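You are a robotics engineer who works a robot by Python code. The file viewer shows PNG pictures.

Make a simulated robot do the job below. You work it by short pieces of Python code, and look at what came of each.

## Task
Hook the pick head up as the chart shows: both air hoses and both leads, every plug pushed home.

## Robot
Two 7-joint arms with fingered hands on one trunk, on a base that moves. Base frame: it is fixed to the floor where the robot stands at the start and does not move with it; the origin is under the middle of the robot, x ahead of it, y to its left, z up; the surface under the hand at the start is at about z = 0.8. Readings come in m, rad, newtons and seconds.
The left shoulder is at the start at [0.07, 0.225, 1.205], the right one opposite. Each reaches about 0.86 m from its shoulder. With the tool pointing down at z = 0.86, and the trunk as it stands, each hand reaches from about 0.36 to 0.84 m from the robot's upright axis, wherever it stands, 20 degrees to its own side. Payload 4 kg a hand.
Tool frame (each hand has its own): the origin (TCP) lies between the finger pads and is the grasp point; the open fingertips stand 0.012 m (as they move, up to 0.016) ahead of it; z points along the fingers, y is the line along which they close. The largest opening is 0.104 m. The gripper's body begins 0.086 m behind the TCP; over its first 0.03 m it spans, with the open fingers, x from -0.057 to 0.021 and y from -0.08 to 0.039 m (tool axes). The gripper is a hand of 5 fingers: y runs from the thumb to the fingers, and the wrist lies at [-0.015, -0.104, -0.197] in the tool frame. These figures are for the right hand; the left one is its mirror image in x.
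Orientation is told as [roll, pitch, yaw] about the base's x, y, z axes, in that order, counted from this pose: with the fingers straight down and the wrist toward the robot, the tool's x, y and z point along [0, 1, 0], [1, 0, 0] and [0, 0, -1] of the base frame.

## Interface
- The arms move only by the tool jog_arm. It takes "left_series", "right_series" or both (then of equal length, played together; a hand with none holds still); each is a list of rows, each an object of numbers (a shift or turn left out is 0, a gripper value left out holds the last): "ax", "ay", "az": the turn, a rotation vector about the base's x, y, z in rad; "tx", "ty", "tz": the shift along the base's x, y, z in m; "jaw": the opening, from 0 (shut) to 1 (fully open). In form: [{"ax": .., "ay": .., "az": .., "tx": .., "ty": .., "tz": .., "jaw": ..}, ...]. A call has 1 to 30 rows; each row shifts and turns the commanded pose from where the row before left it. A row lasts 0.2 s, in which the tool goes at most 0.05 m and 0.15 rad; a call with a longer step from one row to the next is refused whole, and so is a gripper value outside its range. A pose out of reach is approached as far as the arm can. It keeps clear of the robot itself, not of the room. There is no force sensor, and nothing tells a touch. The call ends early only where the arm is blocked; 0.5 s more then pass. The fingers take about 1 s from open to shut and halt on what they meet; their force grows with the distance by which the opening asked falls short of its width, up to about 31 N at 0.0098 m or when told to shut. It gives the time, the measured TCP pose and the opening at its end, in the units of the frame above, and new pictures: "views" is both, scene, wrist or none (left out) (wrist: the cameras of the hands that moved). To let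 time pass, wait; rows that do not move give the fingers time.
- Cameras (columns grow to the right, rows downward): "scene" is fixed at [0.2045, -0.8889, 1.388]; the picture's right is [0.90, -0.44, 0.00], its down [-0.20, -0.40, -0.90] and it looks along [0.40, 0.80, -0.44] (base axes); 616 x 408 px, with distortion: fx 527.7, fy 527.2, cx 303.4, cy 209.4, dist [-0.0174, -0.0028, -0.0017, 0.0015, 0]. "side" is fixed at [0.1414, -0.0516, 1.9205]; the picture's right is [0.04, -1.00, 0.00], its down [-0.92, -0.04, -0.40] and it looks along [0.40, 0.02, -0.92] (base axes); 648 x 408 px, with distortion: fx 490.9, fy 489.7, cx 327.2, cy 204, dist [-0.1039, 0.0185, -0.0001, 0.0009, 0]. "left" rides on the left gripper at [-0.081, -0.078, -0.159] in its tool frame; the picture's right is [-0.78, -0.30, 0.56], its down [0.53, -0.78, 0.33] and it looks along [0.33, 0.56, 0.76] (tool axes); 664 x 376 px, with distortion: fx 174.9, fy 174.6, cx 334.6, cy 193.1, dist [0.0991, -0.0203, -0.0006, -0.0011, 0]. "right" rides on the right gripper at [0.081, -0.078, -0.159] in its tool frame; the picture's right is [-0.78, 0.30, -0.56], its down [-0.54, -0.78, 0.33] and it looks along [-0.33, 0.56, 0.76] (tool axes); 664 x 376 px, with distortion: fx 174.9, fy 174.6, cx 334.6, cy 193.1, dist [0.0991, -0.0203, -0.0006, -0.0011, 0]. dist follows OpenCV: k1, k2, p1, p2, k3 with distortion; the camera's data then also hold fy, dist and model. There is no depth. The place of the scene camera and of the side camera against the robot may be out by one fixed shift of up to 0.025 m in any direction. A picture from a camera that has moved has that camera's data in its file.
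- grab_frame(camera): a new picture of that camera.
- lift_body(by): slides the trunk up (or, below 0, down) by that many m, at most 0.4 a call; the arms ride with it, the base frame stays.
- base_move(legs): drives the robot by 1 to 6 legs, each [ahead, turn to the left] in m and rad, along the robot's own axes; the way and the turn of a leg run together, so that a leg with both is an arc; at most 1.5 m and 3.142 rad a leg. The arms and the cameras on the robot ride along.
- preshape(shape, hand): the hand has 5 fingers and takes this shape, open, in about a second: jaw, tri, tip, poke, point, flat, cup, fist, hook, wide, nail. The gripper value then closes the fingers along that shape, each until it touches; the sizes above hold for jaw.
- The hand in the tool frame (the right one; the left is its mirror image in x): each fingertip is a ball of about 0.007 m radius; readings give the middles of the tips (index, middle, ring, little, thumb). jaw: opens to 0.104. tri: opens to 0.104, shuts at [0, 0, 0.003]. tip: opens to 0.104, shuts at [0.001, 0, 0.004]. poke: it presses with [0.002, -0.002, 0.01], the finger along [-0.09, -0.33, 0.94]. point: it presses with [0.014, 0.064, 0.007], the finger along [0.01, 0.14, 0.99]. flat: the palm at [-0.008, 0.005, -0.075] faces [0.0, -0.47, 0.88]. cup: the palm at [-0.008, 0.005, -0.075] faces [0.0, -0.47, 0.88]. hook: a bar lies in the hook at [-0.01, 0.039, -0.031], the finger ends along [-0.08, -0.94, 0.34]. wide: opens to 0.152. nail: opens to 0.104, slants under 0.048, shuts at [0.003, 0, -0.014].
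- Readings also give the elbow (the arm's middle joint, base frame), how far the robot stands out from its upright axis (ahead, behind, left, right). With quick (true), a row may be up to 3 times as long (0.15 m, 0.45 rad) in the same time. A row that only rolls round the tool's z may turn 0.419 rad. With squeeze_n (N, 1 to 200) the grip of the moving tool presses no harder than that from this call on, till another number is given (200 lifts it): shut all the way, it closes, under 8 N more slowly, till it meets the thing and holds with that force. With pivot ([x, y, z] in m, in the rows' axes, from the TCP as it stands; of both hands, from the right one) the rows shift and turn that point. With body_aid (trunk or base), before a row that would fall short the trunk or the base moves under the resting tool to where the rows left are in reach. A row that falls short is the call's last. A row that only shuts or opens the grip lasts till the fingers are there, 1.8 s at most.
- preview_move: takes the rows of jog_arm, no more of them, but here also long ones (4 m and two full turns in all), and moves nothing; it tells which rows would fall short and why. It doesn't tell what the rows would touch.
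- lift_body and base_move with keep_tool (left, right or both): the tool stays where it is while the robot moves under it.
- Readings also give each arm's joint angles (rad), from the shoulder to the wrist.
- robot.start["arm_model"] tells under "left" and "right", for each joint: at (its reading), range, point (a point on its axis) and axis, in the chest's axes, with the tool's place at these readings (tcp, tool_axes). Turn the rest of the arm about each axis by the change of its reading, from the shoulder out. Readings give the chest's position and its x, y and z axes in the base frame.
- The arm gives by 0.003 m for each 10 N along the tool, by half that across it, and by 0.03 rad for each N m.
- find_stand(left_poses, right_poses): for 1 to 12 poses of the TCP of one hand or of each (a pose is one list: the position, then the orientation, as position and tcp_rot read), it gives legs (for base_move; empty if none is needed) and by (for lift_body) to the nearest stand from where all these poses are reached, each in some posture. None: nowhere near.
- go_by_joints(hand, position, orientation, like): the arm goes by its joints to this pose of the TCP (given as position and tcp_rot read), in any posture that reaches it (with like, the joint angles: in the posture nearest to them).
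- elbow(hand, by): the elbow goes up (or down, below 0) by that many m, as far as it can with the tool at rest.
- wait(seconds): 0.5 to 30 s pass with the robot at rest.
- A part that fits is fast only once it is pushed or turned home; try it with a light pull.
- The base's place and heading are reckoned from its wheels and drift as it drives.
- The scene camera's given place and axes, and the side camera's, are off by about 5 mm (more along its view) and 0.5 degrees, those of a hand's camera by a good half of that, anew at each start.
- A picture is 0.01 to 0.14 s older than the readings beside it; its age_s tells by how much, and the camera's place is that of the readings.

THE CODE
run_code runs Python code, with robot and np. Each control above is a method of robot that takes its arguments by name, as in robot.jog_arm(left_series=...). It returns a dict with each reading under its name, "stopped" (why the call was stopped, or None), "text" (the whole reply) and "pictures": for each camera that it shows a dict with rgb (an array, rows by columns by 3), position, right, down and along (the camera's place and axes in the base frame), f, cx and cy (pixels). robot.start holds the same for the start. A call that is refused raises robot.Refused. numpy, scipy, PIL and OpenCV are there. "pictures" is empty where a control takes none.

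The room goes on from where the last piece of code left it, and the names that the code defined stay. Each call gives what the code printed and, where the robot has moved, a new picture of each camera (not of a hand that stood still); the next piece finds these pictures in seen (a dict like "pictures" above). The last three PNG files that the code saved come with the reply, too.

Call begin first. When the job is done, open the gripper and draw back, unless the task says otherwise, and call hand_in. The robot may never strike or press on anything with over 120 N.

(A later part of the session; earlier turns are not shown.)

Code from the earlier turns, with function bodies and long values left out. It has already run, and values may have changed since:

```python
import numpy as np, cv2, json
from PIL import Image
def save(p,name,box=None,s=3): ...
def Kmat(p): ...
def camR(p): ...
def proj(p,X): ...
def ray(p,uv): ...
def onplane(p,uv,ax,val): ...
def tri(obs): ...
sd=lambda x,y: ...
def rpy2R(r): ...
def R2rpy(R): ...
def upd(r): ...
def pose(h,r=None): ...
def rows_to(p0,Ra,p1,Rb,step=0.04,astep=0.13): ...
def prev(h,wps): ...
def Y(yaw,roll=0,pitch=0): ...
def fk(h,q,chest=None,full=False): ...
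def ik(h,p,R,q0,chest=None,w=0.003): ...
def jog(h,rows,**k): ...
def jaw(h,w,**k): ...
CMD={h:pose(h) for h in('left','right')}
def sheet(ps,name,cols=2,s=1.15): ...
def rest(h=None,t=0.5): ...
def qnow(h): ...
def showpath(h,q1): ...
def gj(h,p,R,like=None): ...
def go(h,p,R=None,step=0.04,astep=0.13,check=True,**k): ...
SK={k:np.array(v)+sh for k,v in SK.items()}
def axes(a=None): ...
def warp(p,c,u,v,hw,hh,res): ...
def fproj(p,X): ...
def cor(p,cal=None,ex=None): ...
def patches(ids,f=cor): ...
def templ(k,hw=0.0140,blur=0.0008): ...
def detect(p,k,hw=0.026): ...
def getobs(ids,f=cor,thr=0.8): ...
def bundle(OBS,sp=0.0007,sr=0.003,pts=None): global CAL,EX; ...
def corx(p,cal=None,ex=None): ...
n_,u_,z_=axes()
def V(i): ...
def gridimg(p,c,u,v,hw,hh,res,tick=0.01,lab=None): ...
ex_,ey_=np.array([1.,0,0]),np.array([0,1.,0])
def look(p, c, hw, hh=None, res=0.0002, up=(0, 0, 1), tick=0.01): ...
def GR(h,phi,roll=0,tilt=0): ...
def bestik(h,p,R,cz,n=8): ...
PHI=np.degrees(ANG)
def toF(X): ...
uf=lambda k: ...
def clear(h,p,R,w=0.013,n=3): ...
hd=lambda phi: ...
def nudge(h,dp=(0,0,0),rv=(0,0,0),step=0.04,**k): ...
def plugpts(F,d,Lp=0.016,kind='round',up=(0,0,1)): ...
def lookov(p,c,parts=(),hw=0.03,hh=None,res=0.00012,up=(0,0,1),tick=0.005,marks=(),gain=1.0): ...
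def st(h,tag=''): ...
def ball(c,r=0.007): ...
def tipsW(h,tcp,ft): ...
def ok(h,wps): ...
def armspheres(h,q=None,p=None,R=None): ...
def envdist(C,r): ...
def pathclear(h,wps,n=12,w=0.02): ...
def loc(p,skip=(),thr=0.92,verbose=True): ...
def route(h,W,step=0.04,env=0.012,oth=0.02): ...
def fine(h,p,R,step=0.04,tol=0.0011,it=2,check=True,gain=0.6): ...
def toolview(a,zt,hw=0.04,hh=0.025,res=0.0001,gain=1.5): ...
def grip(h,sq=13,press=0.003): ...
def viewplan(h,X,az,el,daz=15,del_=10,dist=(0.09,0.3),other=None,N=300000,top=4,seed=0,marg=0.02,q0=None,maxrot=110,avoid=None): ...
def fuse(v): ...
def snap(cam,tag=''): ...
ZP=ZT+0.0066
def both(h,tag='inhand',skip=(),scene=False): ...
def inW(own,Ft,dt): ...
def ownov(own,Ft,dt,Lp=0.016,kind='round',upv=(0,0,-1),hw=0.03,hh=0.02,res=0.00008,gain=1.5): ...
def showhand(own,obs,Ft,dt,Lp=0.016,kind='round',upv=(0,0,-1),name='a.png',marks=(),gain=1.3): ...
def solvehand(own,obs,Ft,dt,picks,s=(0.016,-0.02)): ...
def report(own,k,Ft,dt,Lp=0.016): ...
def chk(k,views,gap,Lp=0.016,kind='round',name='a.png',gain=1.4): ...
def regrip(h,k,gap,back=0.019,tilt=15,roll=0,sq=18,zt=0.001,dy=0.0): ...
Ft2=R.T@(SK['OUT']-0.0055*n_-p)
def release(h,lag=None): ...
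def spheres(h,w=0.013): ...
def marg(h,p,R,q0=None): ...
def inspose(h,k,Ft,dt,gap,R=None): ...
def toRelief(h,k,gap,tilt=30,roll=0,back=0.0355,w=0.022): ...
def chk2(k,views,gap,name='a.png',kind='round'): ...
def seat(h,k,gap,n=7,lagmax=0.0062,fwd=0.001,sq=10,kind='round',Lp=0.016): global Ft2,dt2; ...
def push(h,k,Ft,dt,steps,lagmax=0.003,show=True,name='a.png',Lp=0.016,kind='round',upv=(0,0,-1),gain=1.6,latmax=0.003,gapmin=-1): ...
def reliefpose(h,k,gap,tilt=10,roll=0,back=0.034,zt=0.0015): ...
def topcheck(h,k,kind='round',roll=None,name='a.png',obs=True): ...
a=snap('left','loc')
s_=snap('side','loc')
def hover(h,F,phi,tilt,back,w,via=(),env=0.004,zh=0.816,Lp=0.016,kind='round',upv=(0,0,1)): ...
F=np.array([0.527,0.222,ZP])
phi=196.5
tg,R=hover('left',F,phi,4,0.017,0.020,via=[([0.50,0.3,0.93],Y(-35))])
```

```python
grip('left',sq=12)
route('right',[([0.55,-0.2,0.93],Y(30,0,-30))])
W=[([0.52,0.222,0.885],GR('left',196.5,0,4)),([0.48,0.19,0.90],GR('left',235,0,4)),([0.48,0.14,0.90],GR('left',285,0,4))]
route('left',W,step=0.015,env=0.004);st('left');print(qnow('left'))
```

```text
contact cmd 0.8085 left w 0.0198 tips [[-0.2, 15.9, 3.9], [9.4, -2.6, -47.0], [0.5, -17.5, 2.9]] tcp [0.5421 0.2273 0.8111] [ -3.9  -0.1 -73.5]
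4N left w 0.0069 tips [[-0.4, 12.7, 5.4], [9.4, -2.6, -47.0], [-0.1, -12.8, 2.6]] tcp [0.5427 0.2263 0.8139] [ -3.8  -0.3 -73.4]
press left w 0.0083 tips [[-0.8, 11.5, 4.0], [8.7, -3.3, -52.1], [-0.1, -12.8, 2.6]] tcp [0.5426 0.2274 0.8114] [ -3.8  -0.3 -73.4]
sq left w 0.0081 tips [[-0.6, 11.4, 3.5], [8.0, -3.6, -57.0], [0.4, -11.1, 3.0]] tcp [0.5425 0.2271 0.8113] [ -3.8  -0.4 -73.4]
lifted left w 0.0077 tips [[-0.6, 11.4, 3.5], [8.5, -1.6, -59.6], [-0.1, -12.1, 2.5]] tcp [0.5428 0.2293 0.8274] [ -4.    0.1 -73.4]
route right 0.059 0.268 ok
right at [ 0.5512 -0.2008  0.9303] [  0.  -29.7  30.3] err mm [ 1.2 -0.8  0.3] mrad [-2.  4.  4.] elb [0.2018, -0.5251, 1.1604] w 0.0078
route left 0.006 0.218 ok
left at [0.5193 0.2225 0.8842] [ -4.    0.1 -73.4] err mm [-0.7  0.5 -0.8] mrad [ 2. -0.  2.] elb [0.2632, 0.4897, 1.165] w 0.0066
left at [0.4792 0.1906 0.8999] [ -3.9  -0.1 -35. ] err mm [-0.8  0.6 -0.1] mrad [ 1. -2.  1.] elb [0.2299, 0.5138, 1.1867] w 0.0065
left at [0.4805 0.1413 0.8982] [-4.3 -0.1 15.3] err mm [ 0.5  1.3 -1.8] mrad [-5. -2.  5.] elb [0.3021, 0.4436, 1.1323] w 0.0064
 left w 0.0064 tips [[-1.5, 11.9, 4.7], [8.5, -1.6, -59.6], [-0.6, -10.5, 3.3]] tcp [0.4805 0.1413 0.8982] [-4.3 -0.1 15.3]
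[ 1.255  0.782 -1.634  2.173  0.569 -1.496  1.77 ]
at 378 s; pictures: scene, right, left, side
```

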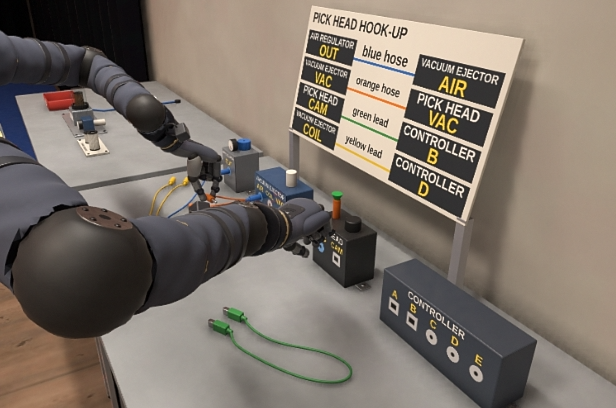

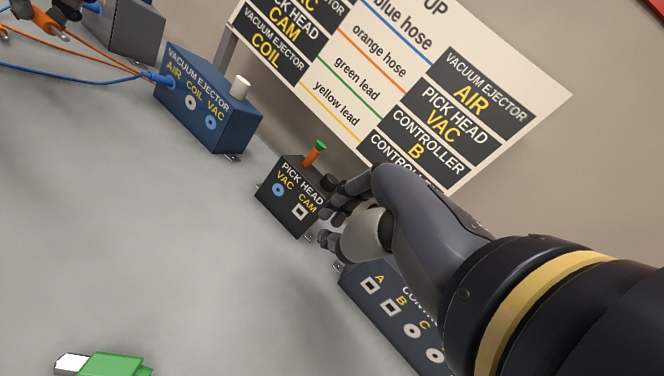

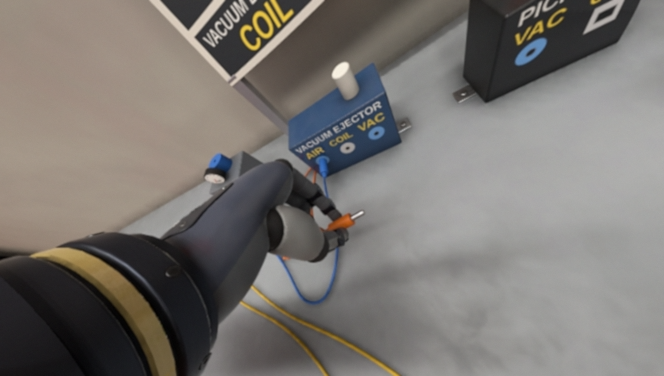

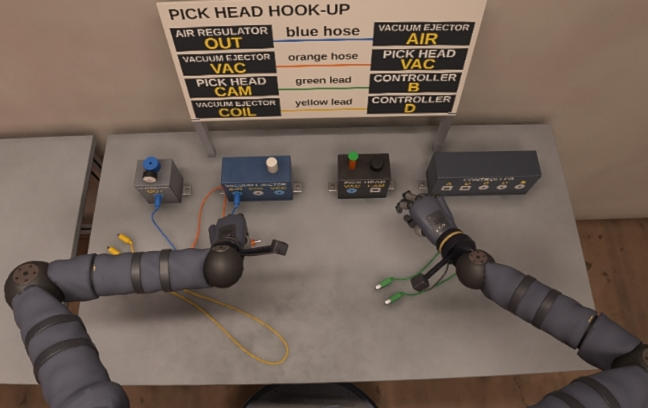

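```python
R=GR('left',PHI,-15,4)
W=[([0.49,0.10,0.89],GR('left',325,-5,4)),(SK['EVAC']-0.085*n_+0.008*z_,R)]
route('left',W,step=0.015);st('left');print(qnow('left'))
route('right',[([0.57,-0.13,0.91],Y(45,-5,-33)),([0.60,-0.04,0.885],Y(60,-10,-35))])
own,ob=both('left');print(V(ob['id'])['position'])
Ft=np.array([-0.0175,-0.001,0.005]);dt=np.array([-1,0.0,0.07])
showhand(own,[ob],Ft,dt)
```

```text
route left 0.041 0.181 ok
left at [0.4912 0.1014 0.8904] [-4.   4.8 54.7] err mm [1.2 1.4 0.4] mrad [ 3. -1.  0.] elb [0.3598, 0.3525, 1.1096] w 0.0064
left at [0.5416 0.0804 0.8568] [-4.1 15.  93. ] err mm [-0.2  1.1 -1.6] mrad [0. 0. 3.] elb [0.3688, 0.302, 1.086] w 0.0064
 left w 0.0064 tips [[-1.5, 11.9, 4.7], [8.5, -1.6, -59.6], [-0.6, -10.5, 3.3]] tcp [0.5416 0.0804 0.8568] [-4.1 15.  93. ]
[ 1.187  0.298 -1.435  1.461  1.002 -1.883  2.766]
route right 0.019 0.074 ok
right at [ 0.5719 -0.1302  0.9071] [ -5.1 -32.8  45.2] err mm [ 1.9 -0.2 -2.9] mrad [-4.  2.  3.] elb [0.2492, -0.4951, 1.1272] w 0.0078
right at [ 0.6006 -0.0415  0.8822] [ -9.7 -34.8  60.2] err mm [ 0.6 -1.5 -2.8] mrad [-1.  6.  7.] elb [0.2988, -0.4292, 1.0848] w 0.0078
loc 153 [('COIL', [1.0, 0.1]), ('EVAC', [0.8, 0.2]), ('PVAC', [0.6, 0.4]), ('CAM', [0.5, 0.5])] [-0.3  0.4 -0.2  1.3  0.4  0.3]
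[ 0.4375 -0.1169  0.9573]
at 386 s; pictures: scene, right, left, side, a.png
```

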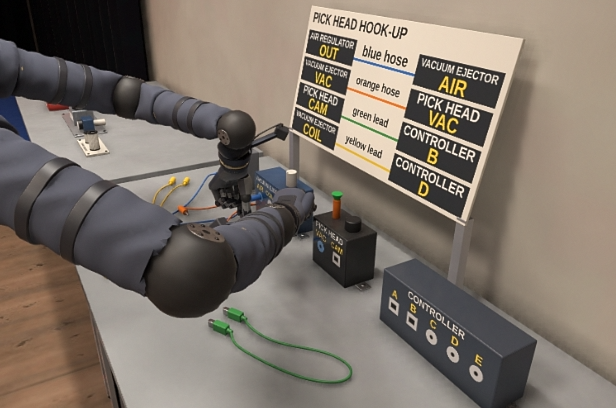

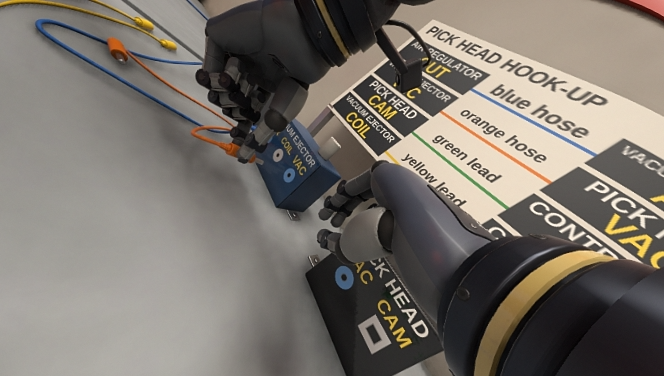

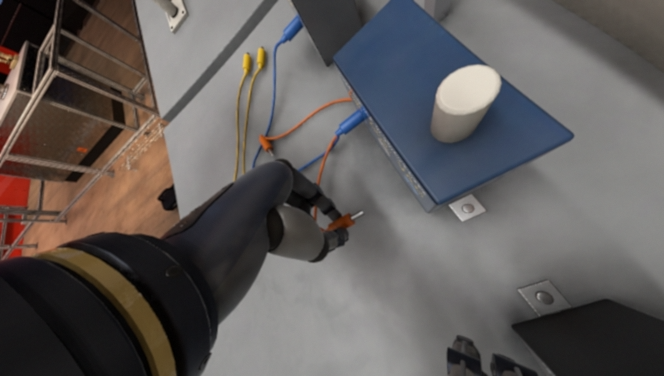

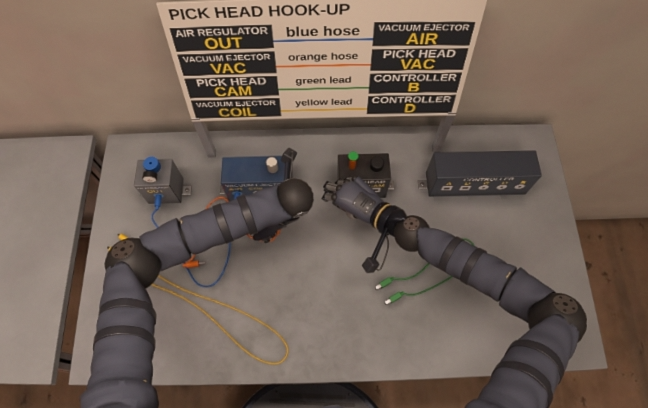

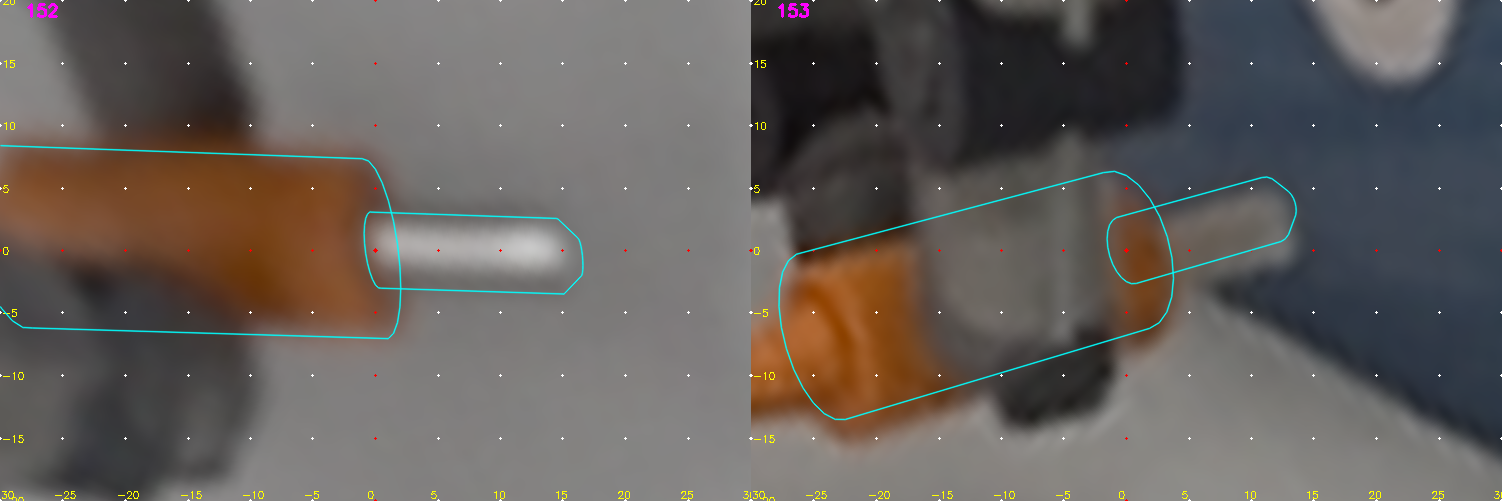

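```python
Ft,dt=solvehand(own,[ob],Ft,dt,[[(0,0.4),(0,0.3)],[(0,-1.6),(0,-1.3)]])
p,R=inspose('left','EVAC',Ft,dt,0.028);print(p,np.degrees(R2rpy(R)),clear('left',p+0.022*n_,R),pathclear('left',[(p+0.022*n_,R)]))
fine('left',p,R,step=0.012)
own,ob=both('left','ins');report(own,'EVAC',Ft,dt);st('left')
showhand(own,[ob],Ft,dt,marks=[SK['EVAC']],gain=1.5)
```

```text
Ft [-17.2  -0.2   6.4] dt [-0.997  0.007  0.083] res [ 0.18 -0.26  0.33 -0.18 -0.44  0.12 -0.31  0.19]
[0.5809 0.0835 0.855 ] [-4.8582 14.9538 93.5411] [(12.5, 'ej', 'th3'), (27.5, 'muf', 'thenar'), (38.4, 'table', 'idx')] (np.float64(0.013), np.float64(0.065))
left fine [0.5811 0.0827 0.8552] err [ 0.2 -0.8  0.2] [ 0. -4.  3.] elb [0.3786, 0.2855, 1.0943]
loc 155 [('EVAC', [0.9, 0.2]), ('PVAC', [0.6, 0.4]), ('CAM', [0.4, 0.5])] [-0.4  0.4 -0.2  1.2  0.4  0.3]
tip rel socket (along,right,up) mm [-11.5   0.5   0.7] dir (right,up) deg [-0.2  0.2] shoulder gap 27.5
 left w 0.0066 tips [[-1.5, 11.9, 4.7], [8.5, -1.6, -59.6], [-0.6, -10.5, 3.3]] tcp [0.5811 0.0829 0.8553] [-5.1 15.  93.7]
at 389 s; pictures: scene, left, side, a.png
```

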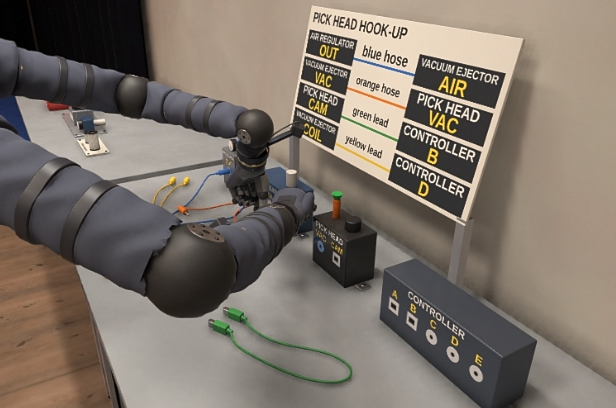

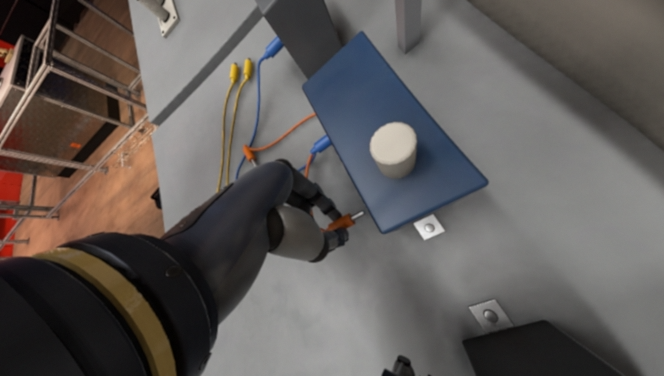

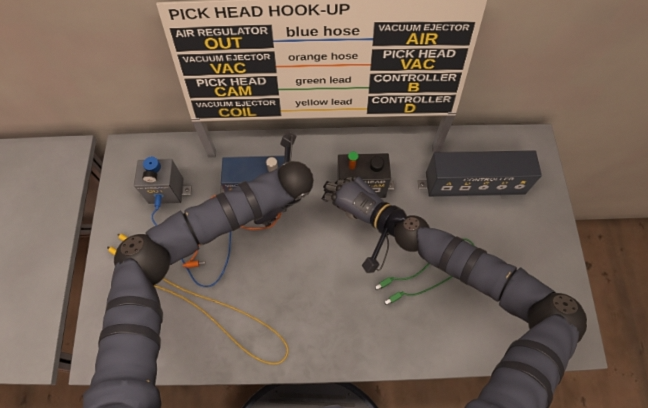

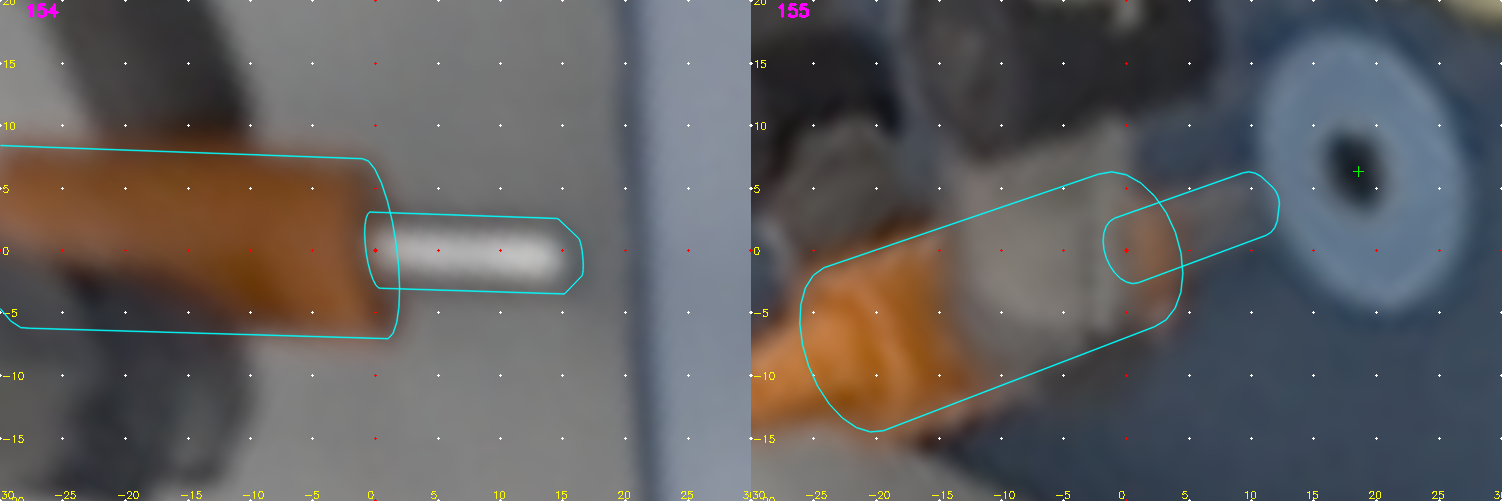

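```python
LASTOB=ob
push('left','EVAC',Ft,dt,[0.008*n_-0.0004*u_-0.0005*z_,0.003,0.003,0.003,0.003,0.002,0.002],lagmax=0.003,gapmin=0.005)
```

```text
gap 21.1 right 0.1 up 0.8 lag 1.1 rot [-1. -2.  3.] w 0.0066 [[-1.5, 11.9, 4.7], [-0.6, -10.5, 3.3]]
gap 17.7 right -1.4 up -1.0 lag 0.7 rot [-1. -2.  3.] w 0.0066 [[-1.5, 11.9, 4.7], [-0.6, -10.5, 3.3]]
gap 14.1 right -1.1 up -0.1 lag 0.1 rot [ 2. -2.  1.] w 0.0066 [[-1.5, 11.9, 4.7], [-0.6, -10.5, 3.3]]
gap 12.0 right -0.8 up -0.6 lag 1.1 rot [ 0. -2.  3.] w 0.0066 [[-1.5, 11.9, 4.7], [0.1, -11.0, 3.5]]
gap 10.6 right -1.6 up -0.6 lag 2.6 rot [-1. -1.  1.] w 0.0066 [[-1.5, 11.9, 4.7], [0.1, -11.0, 3.5]]
gap 10.4 right -0.4 up -0.9 lag 4.4 rot [-1.  2. -2.] w 0.0066 [[-1.5, 11.9, 4.7], [0.1, -11.0, 3.5]]
lag stop
at 392 s; pictures: scene, left, side, a.png
```

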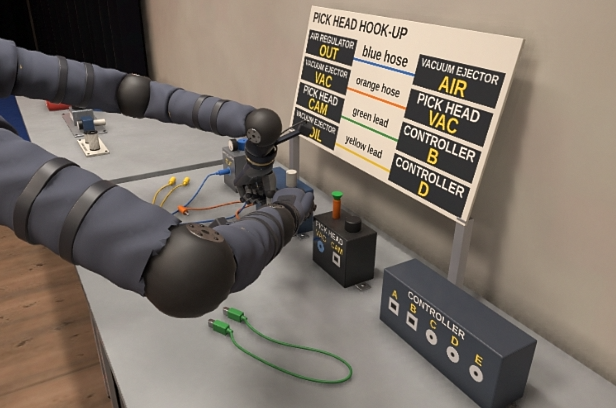

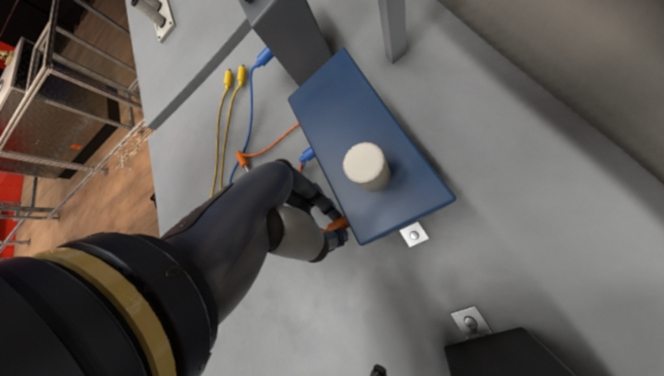

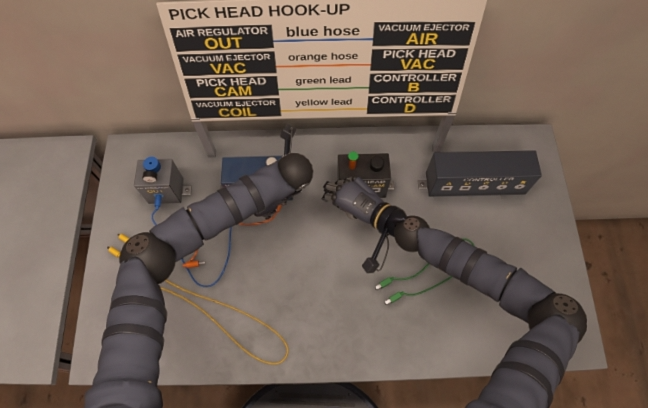

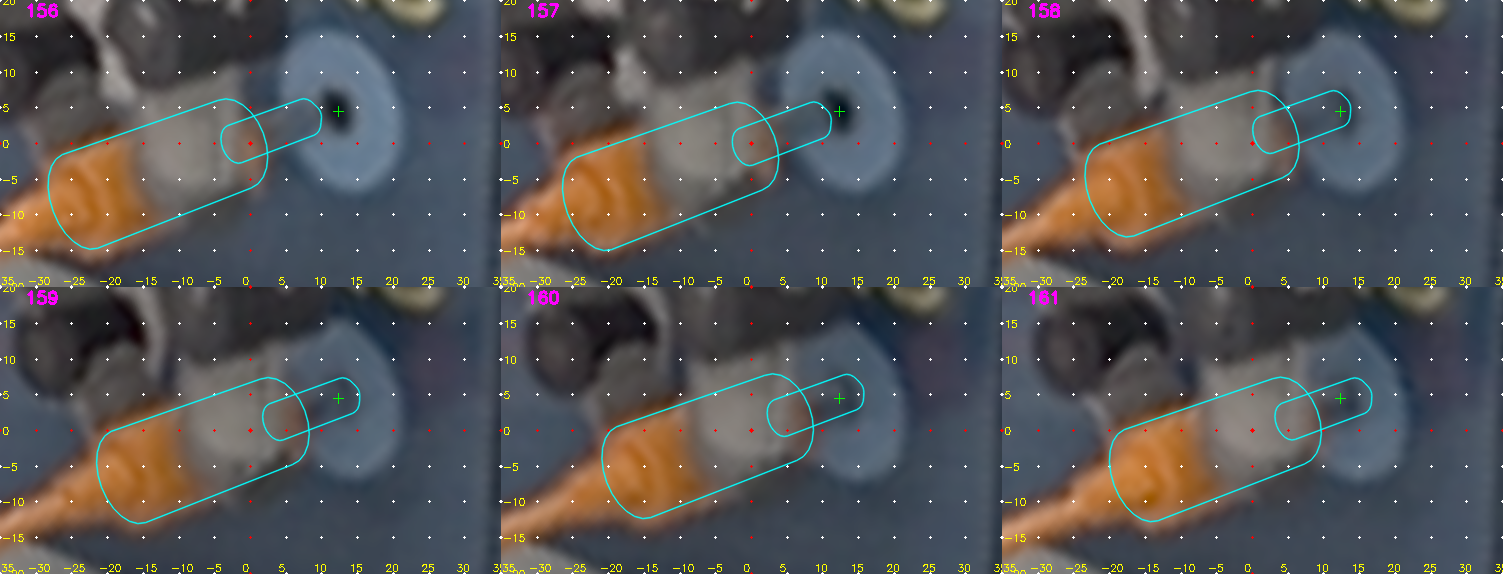

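```python
push('left','EVAC',Ft,dt,[0.002*n_+0.0005*u_+0.0005*z_,0.002,0.002],lagmax=0.006,gapmin=0.006)
```

```text
gap 6.6 right 0.1 up 0.1 lag 2.6 rot [ 3. -1.  3.] w 0.0066 [[-1.5, 11.9, 4.7], [-0.9, -10.5, 3.4]]
gap 4.9 right -0.2 up 0.4 lag 2.9 rot [ 0. -0. -1.] w 0.0066 [[-1.5, 11.9, 4.7], [-1.4, -11.3, 2.6]]
gap stop
at 394 s; pictures: scene, left, side, a.png
```

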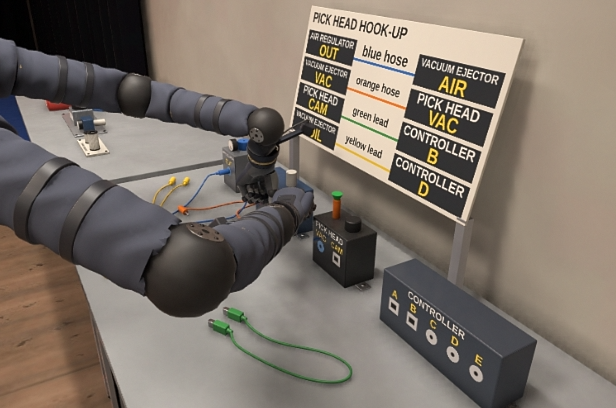

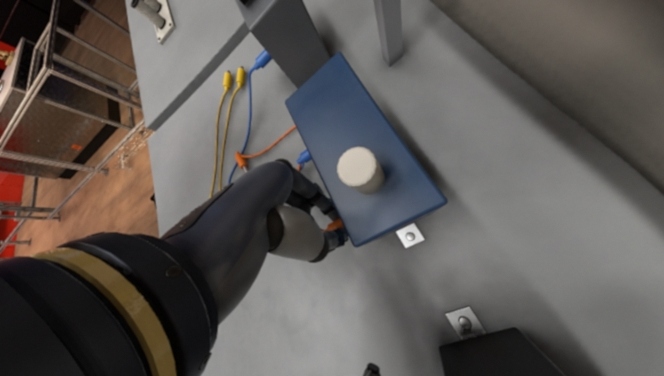

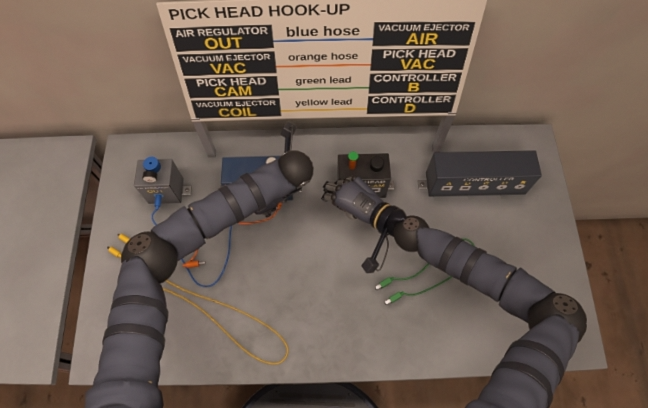

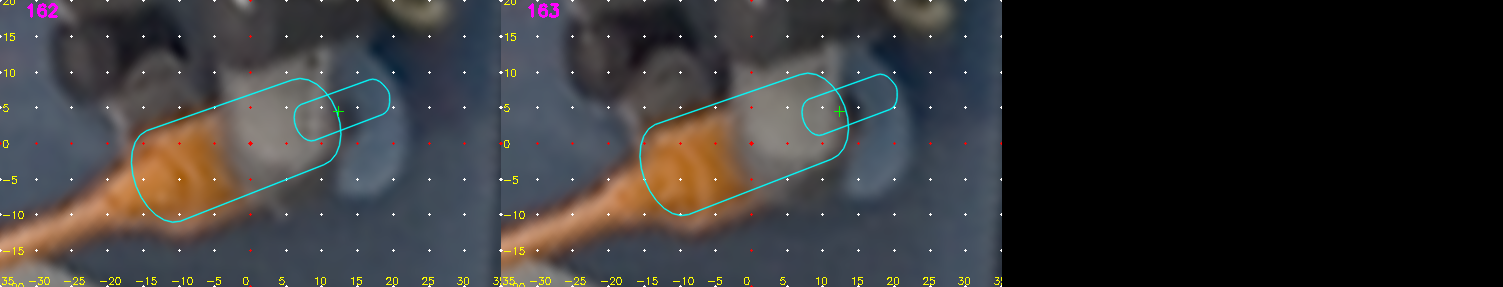

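```python
def toRelief(h,k,gap,tilt=10,roll=0,w=0.022,kind='round',back=0.034,zt=0.0015):
    global LASTOB
    p,R=pose(h);e=(CMD[h][0]-p)@n_
    nudge(h,-max(e-0.0005,0)*n_,step=0.004)
    jaw(h,w,squeeze_n=200)
    nudge(h,-0.016*CMD[h][1][:,2]-0.002*n_,step=0.008)
    tg,R=reliefpose(h,k,gap,tilt,roll,back,zt)
    print(clear(h,tg+(gap+0.004)*n_,R,0.008,3))
    fine(h,tg-0.018*R[:,2],R,step=0.012)
    own,ob=both(h,'regrip');chk2(k,[own,ob],gap,'b.png',kind)
    fine(h,tg,R,step=0.006)
    own,ob=both(h,'regrip');LASTOB=ob;chk2(k,[own,ob],gap,'a.png',kind)
    e=own['tcp'][0]-tg;print('fused err (along,right,up)',(np.array([e@n_,e@u_,e[2]])*1000).round(1))
toRelief('left','EVAC',0.0055,10,-15)
```

```text
[(22.0, 'ej', 'idx'), (35.6, 'table', 'idx'), (41.8, 'muf', 'thenar')]
left fine [0.5835 0.087  0.869 ] err [-0.1 -0.2  0.4] [ 1. -1.  2.] elb [0.3751, 0.2994, 1.1006]
loc 165 [('PVAC', [1.1, -0.3]), ('CAM', [1.1, -0.2])] [ 0.   1.   0.2  0.6 -0.2  0.5]
left fine [0.5864 0.0827 0.8522] err [-0.6 -0.   0.7] [ 1. -0.  2.] elb [0.3728, 0.2893, 1.0923]
loc 167 [('PVAC', [1.0, -0.4]), ('CAM', [1.1, -0.3])] [ 0.1  1.   0.3  0.6 -0.2  0.5]
fused err (along,right,up) [-0.6  0.4  0.5]
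at 400 s; pictures: scene, left, side, b.png, a.png
```

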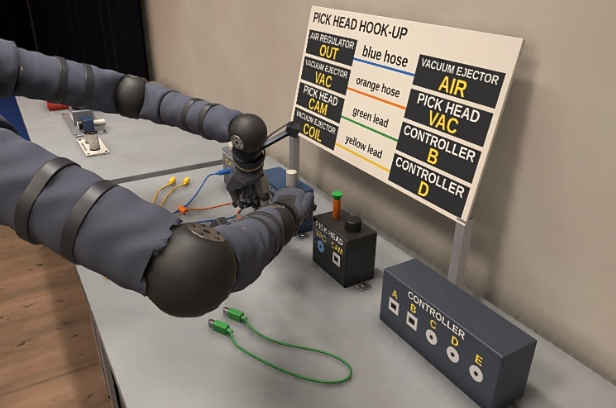

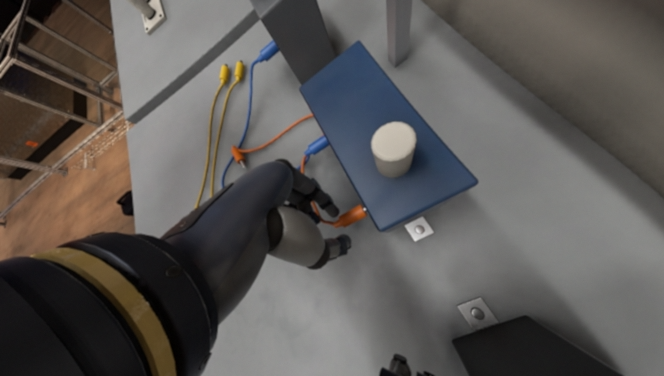

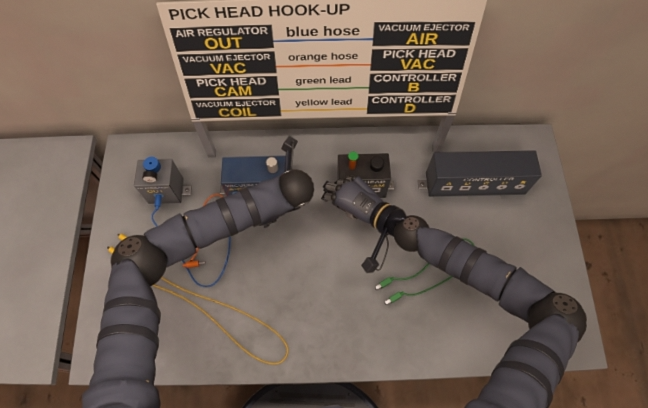

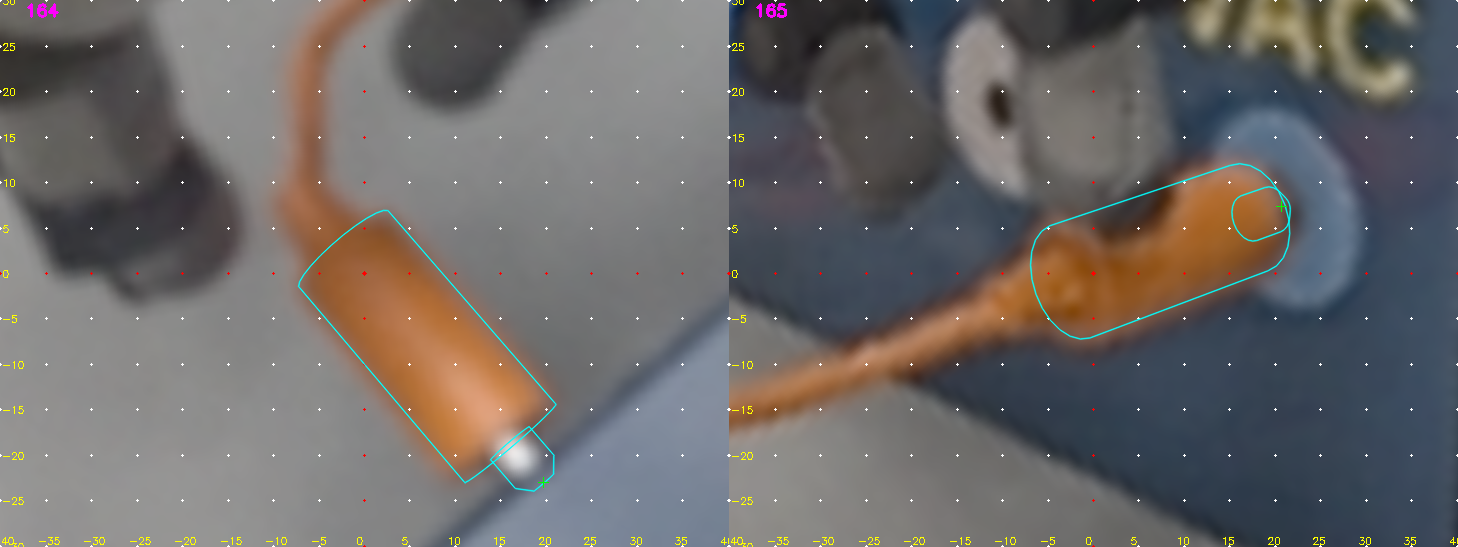

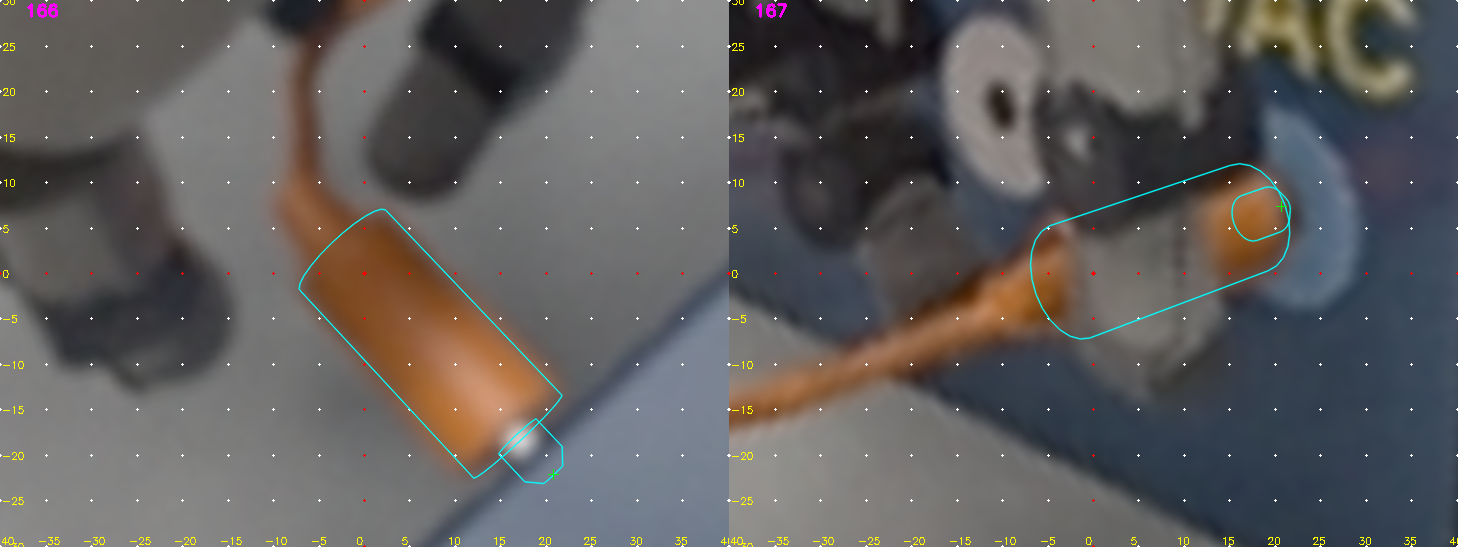

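```python
nudge('left',-0.0007*z_)
seat('left','EVAC',0.006,n=9,lagmax=0.0068,fwd=0)
```

```text
left w 0.0057 tips [[-1.3, 9.6, 4.4], [7.9, -3.0, -54.9], [0.2, -9.1, 2.5]] tcp [0.5859 0.0823 0.8518] [-10.4  14.7  91.4]
gap 5.5 right 0.0 up -0.3 lag 2.6 rot [-1.  3. -1.] w 0.0061 [[-1.3, 9.6, 4.4], [0.2, -9.1, 2.5]]
gap 4.5 right -1.9 up -1.2 lag 3.6 rot [1. 6. 2.] w 0.004 [[-2.2, 9.8, 4.0], [-0.2, -7.6, 1.8]]
gap 4.1 right -1.9 up -1.6 lag 5.2 rot [1. 8. 3.] w 0.0039 [[-2.2, 9.8, 4.0], [0.9, -6.6, 2.1]]
gap 2.2 right -0.7 up -1.1 lag 5.2 rot [2. 9. 4.] w 0.0039 [[-2.2, 9.8, 4.0], [0.9, -6.6, 2.1]]
gap 1.7 right -0.5 up -1.5 lag 6.7 rot [ 1. 10.  2.] w 0.0036 [[-2.2, 9.8, 4.0], [0.9, -6.6, 2.1]]
gap 3.2 right -1.0 up -2.9 lag 10.2 rot [ 2. 11.  4.] w 0.0035 [[-0.9, 11.3, 3.5], [2.1, -7.3, 2.3]]
lag stop
at 406 s; pictures: scene, left, side, a.png
```

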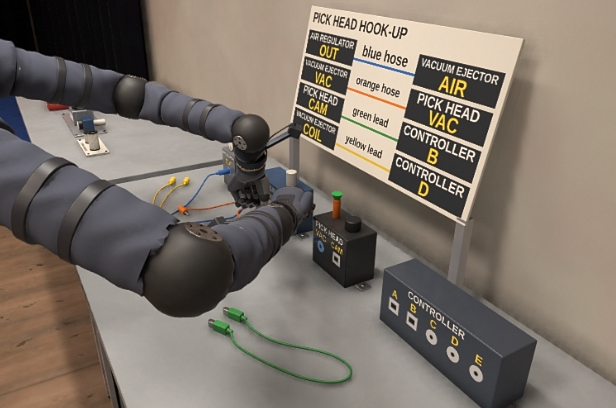

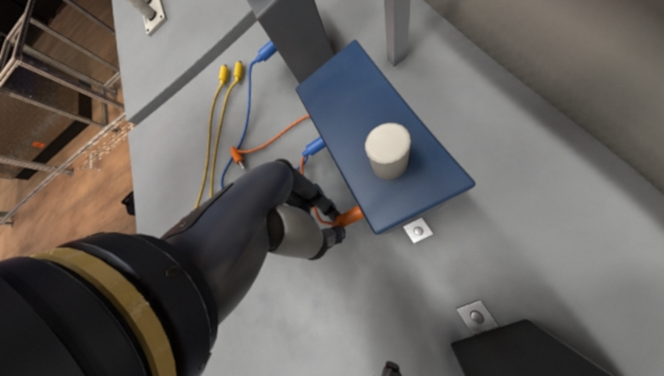

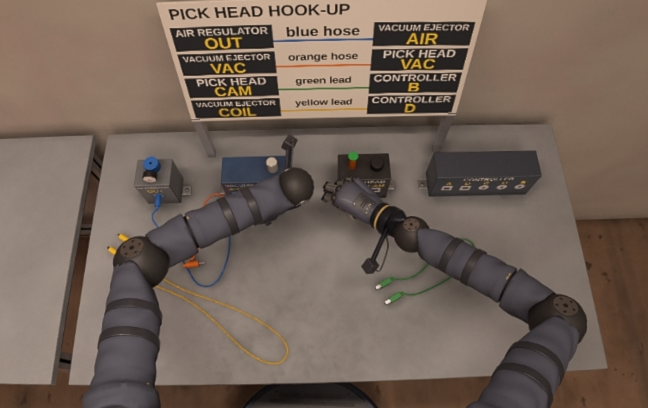

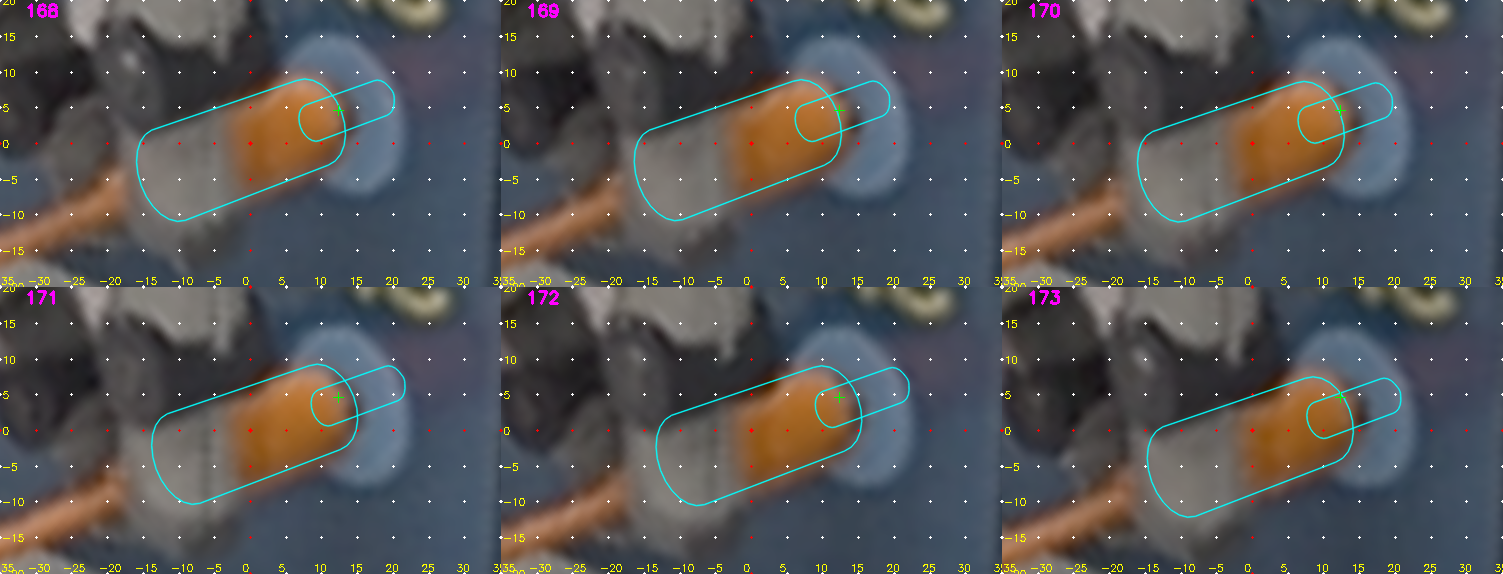

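```python
own,ob=both('left','stuck');chk2('EVAC',[own,ob],0.0055,'b.png')
nudge('left',-0.009*n_,step=0.004);st('left')
own,ob=both('left','stuck');chk2('EVAC',[own,ob],0.0055,'a.png')
p,R=pose('left');e=p+R@Ft2-SK['EVAC'];print(e@n_,e@u_,e[2])
```

```text
loc 175 [('PVAC', [0.5, 0.2]), ('CAM', [0.7, 0.3])] [ 0.2  0.5 -0.3  0.9  0.1  0.6]
 left w 0.0038 tips [[-2.1, 9.9, 4.3], [8.0, -3.2, -58.0], [-0.5, -7.2, 2.6]] tcp [0.5883 0.0825 0.8507] [-10.   14.9  91.6]
loc 177 [('PVAC', [1.3, 0.7]), ('CAM', [1.3, 0.8])] [-0.3  1.2 -0.5  1.5  0.5  0.3]
-0.003700876370263173 -1.9100687482423647e-05 -0.0013063893997193876
at 407 s; pictures: scene, side, b.png, a.png
```

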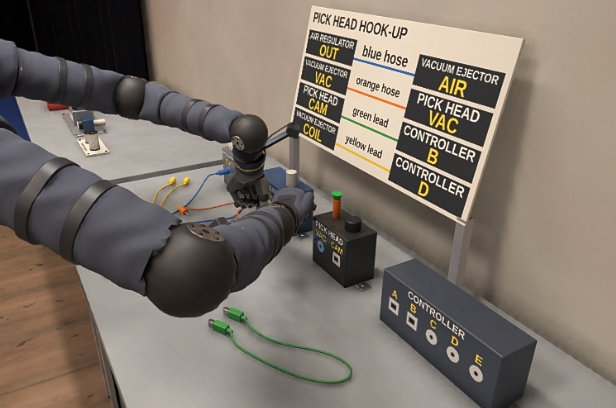

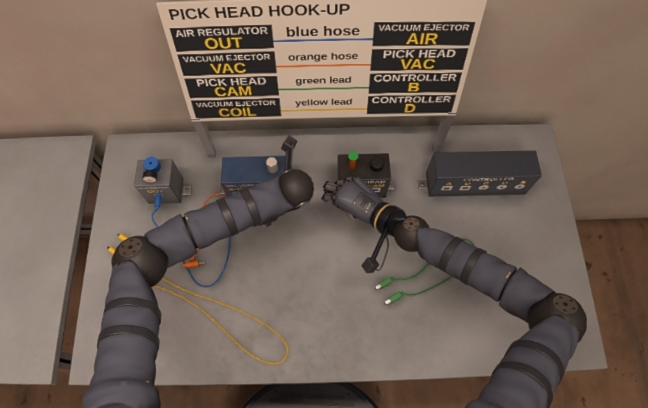

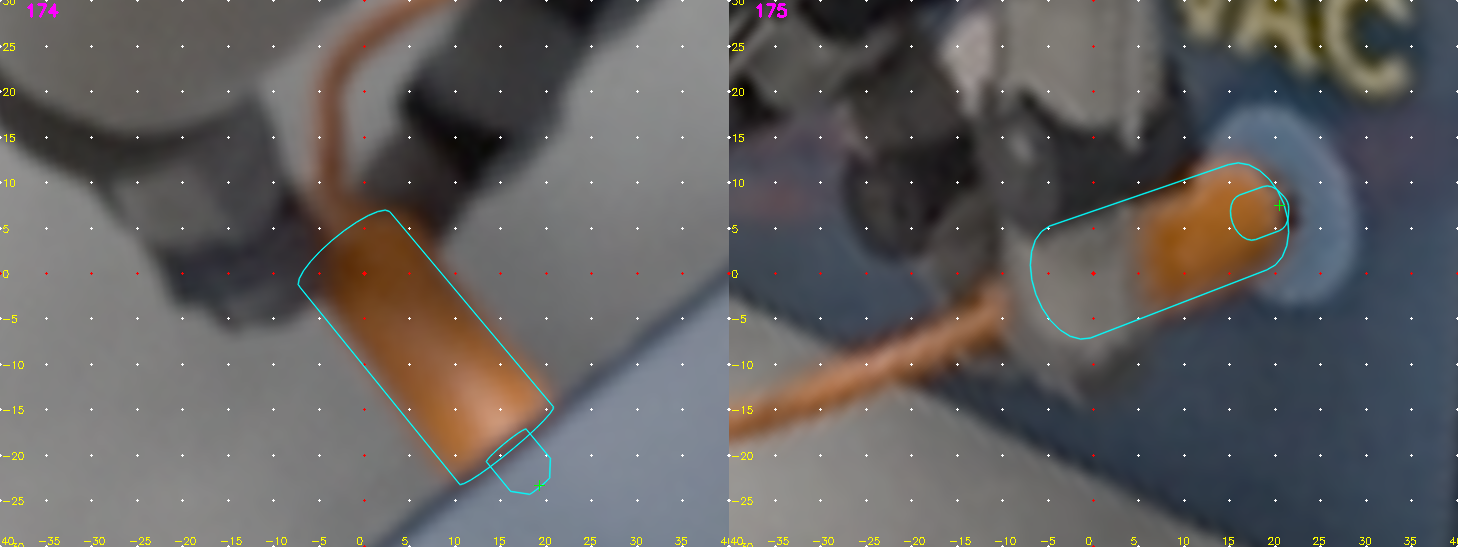

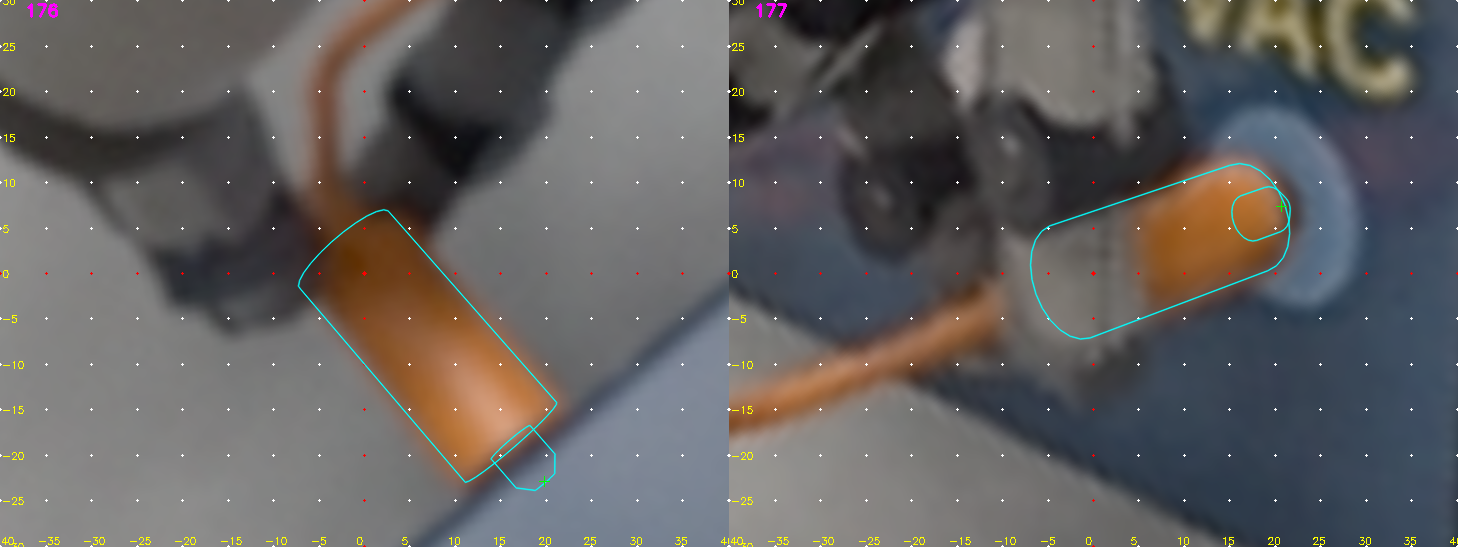

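```python
nudge('left',0.003*u_+0.0005*z_,step=0.002);st('left')
own,ob=both('left','stuck');LASTOB=ob;chk2('EVAC',[own,ob],0.0055,'b.png')
p,R=pose('left');Ft2=R.T@(SK['EVAC']-0.005*n_-p);dt2=R.T@n_
push('left','EVAC',Ft2,dt2,[0.002]*6,lagmax=0.0065)
```

```text
left w 0.0038 tips [[-2.1, 9.9, 4.3], [8.0, -3.2, -58.0], [0.0, -6.7, 1.7]] tcp [0.5878 0.0822 0.8504] [-10.1  14.8  91.7]
loc 179 [('PVAC', [1.3, 0.7]), ('CAM', [1.3, 0.7])] [-0.3  1.2 -0.5  1.1  0.5  0.4]
gap 5.0 right 1.1 up 1.4 lag 4.2 rot [0. 9. 5.] w 0.0034 [[-2.1, 9.9, 4.3], [0.0, -6.7, 1.7]]
gap 3.0 right 0.7 up 0.1 lag 4.3 rot [ 0. 11.  4.] w 0.0034 [[-2.1, 9.9, 4.3], [0.0, -6.7, 1.7]]
gap 2.1 right 1.3 up -1.1 lag 5.3 rot [ 0. 11.  4.] w 0.0034 [[-2.1, 9.9, 4.3], [0.0, -6.7, 1.7]]
gap -0.5 right 1.7 up -0.1 lag 4.7 rot [ 0. 11.  4.] w 0.0034 [[-2.1, 9.9, 4.3], [0.0, -6.7, 1.7]]
gap -1.9 right 1.5 up 0.0 lag 5.3 rot [ 1. 11.  5.] w 0.0034 [[-1.7, 11.1, 4.2], [0.0, -6.7, 1.7]]
gap -2.4 right 1.5 up -0.1 lag 6.8 rot [ 1. 11.  6.] w 0.0034 [[0.0, 10.5, 4.8], [1.3, -7.6, 2.8]]
lag stop
at 412 s; pictures: scene, left, side, b.png, a.png
```

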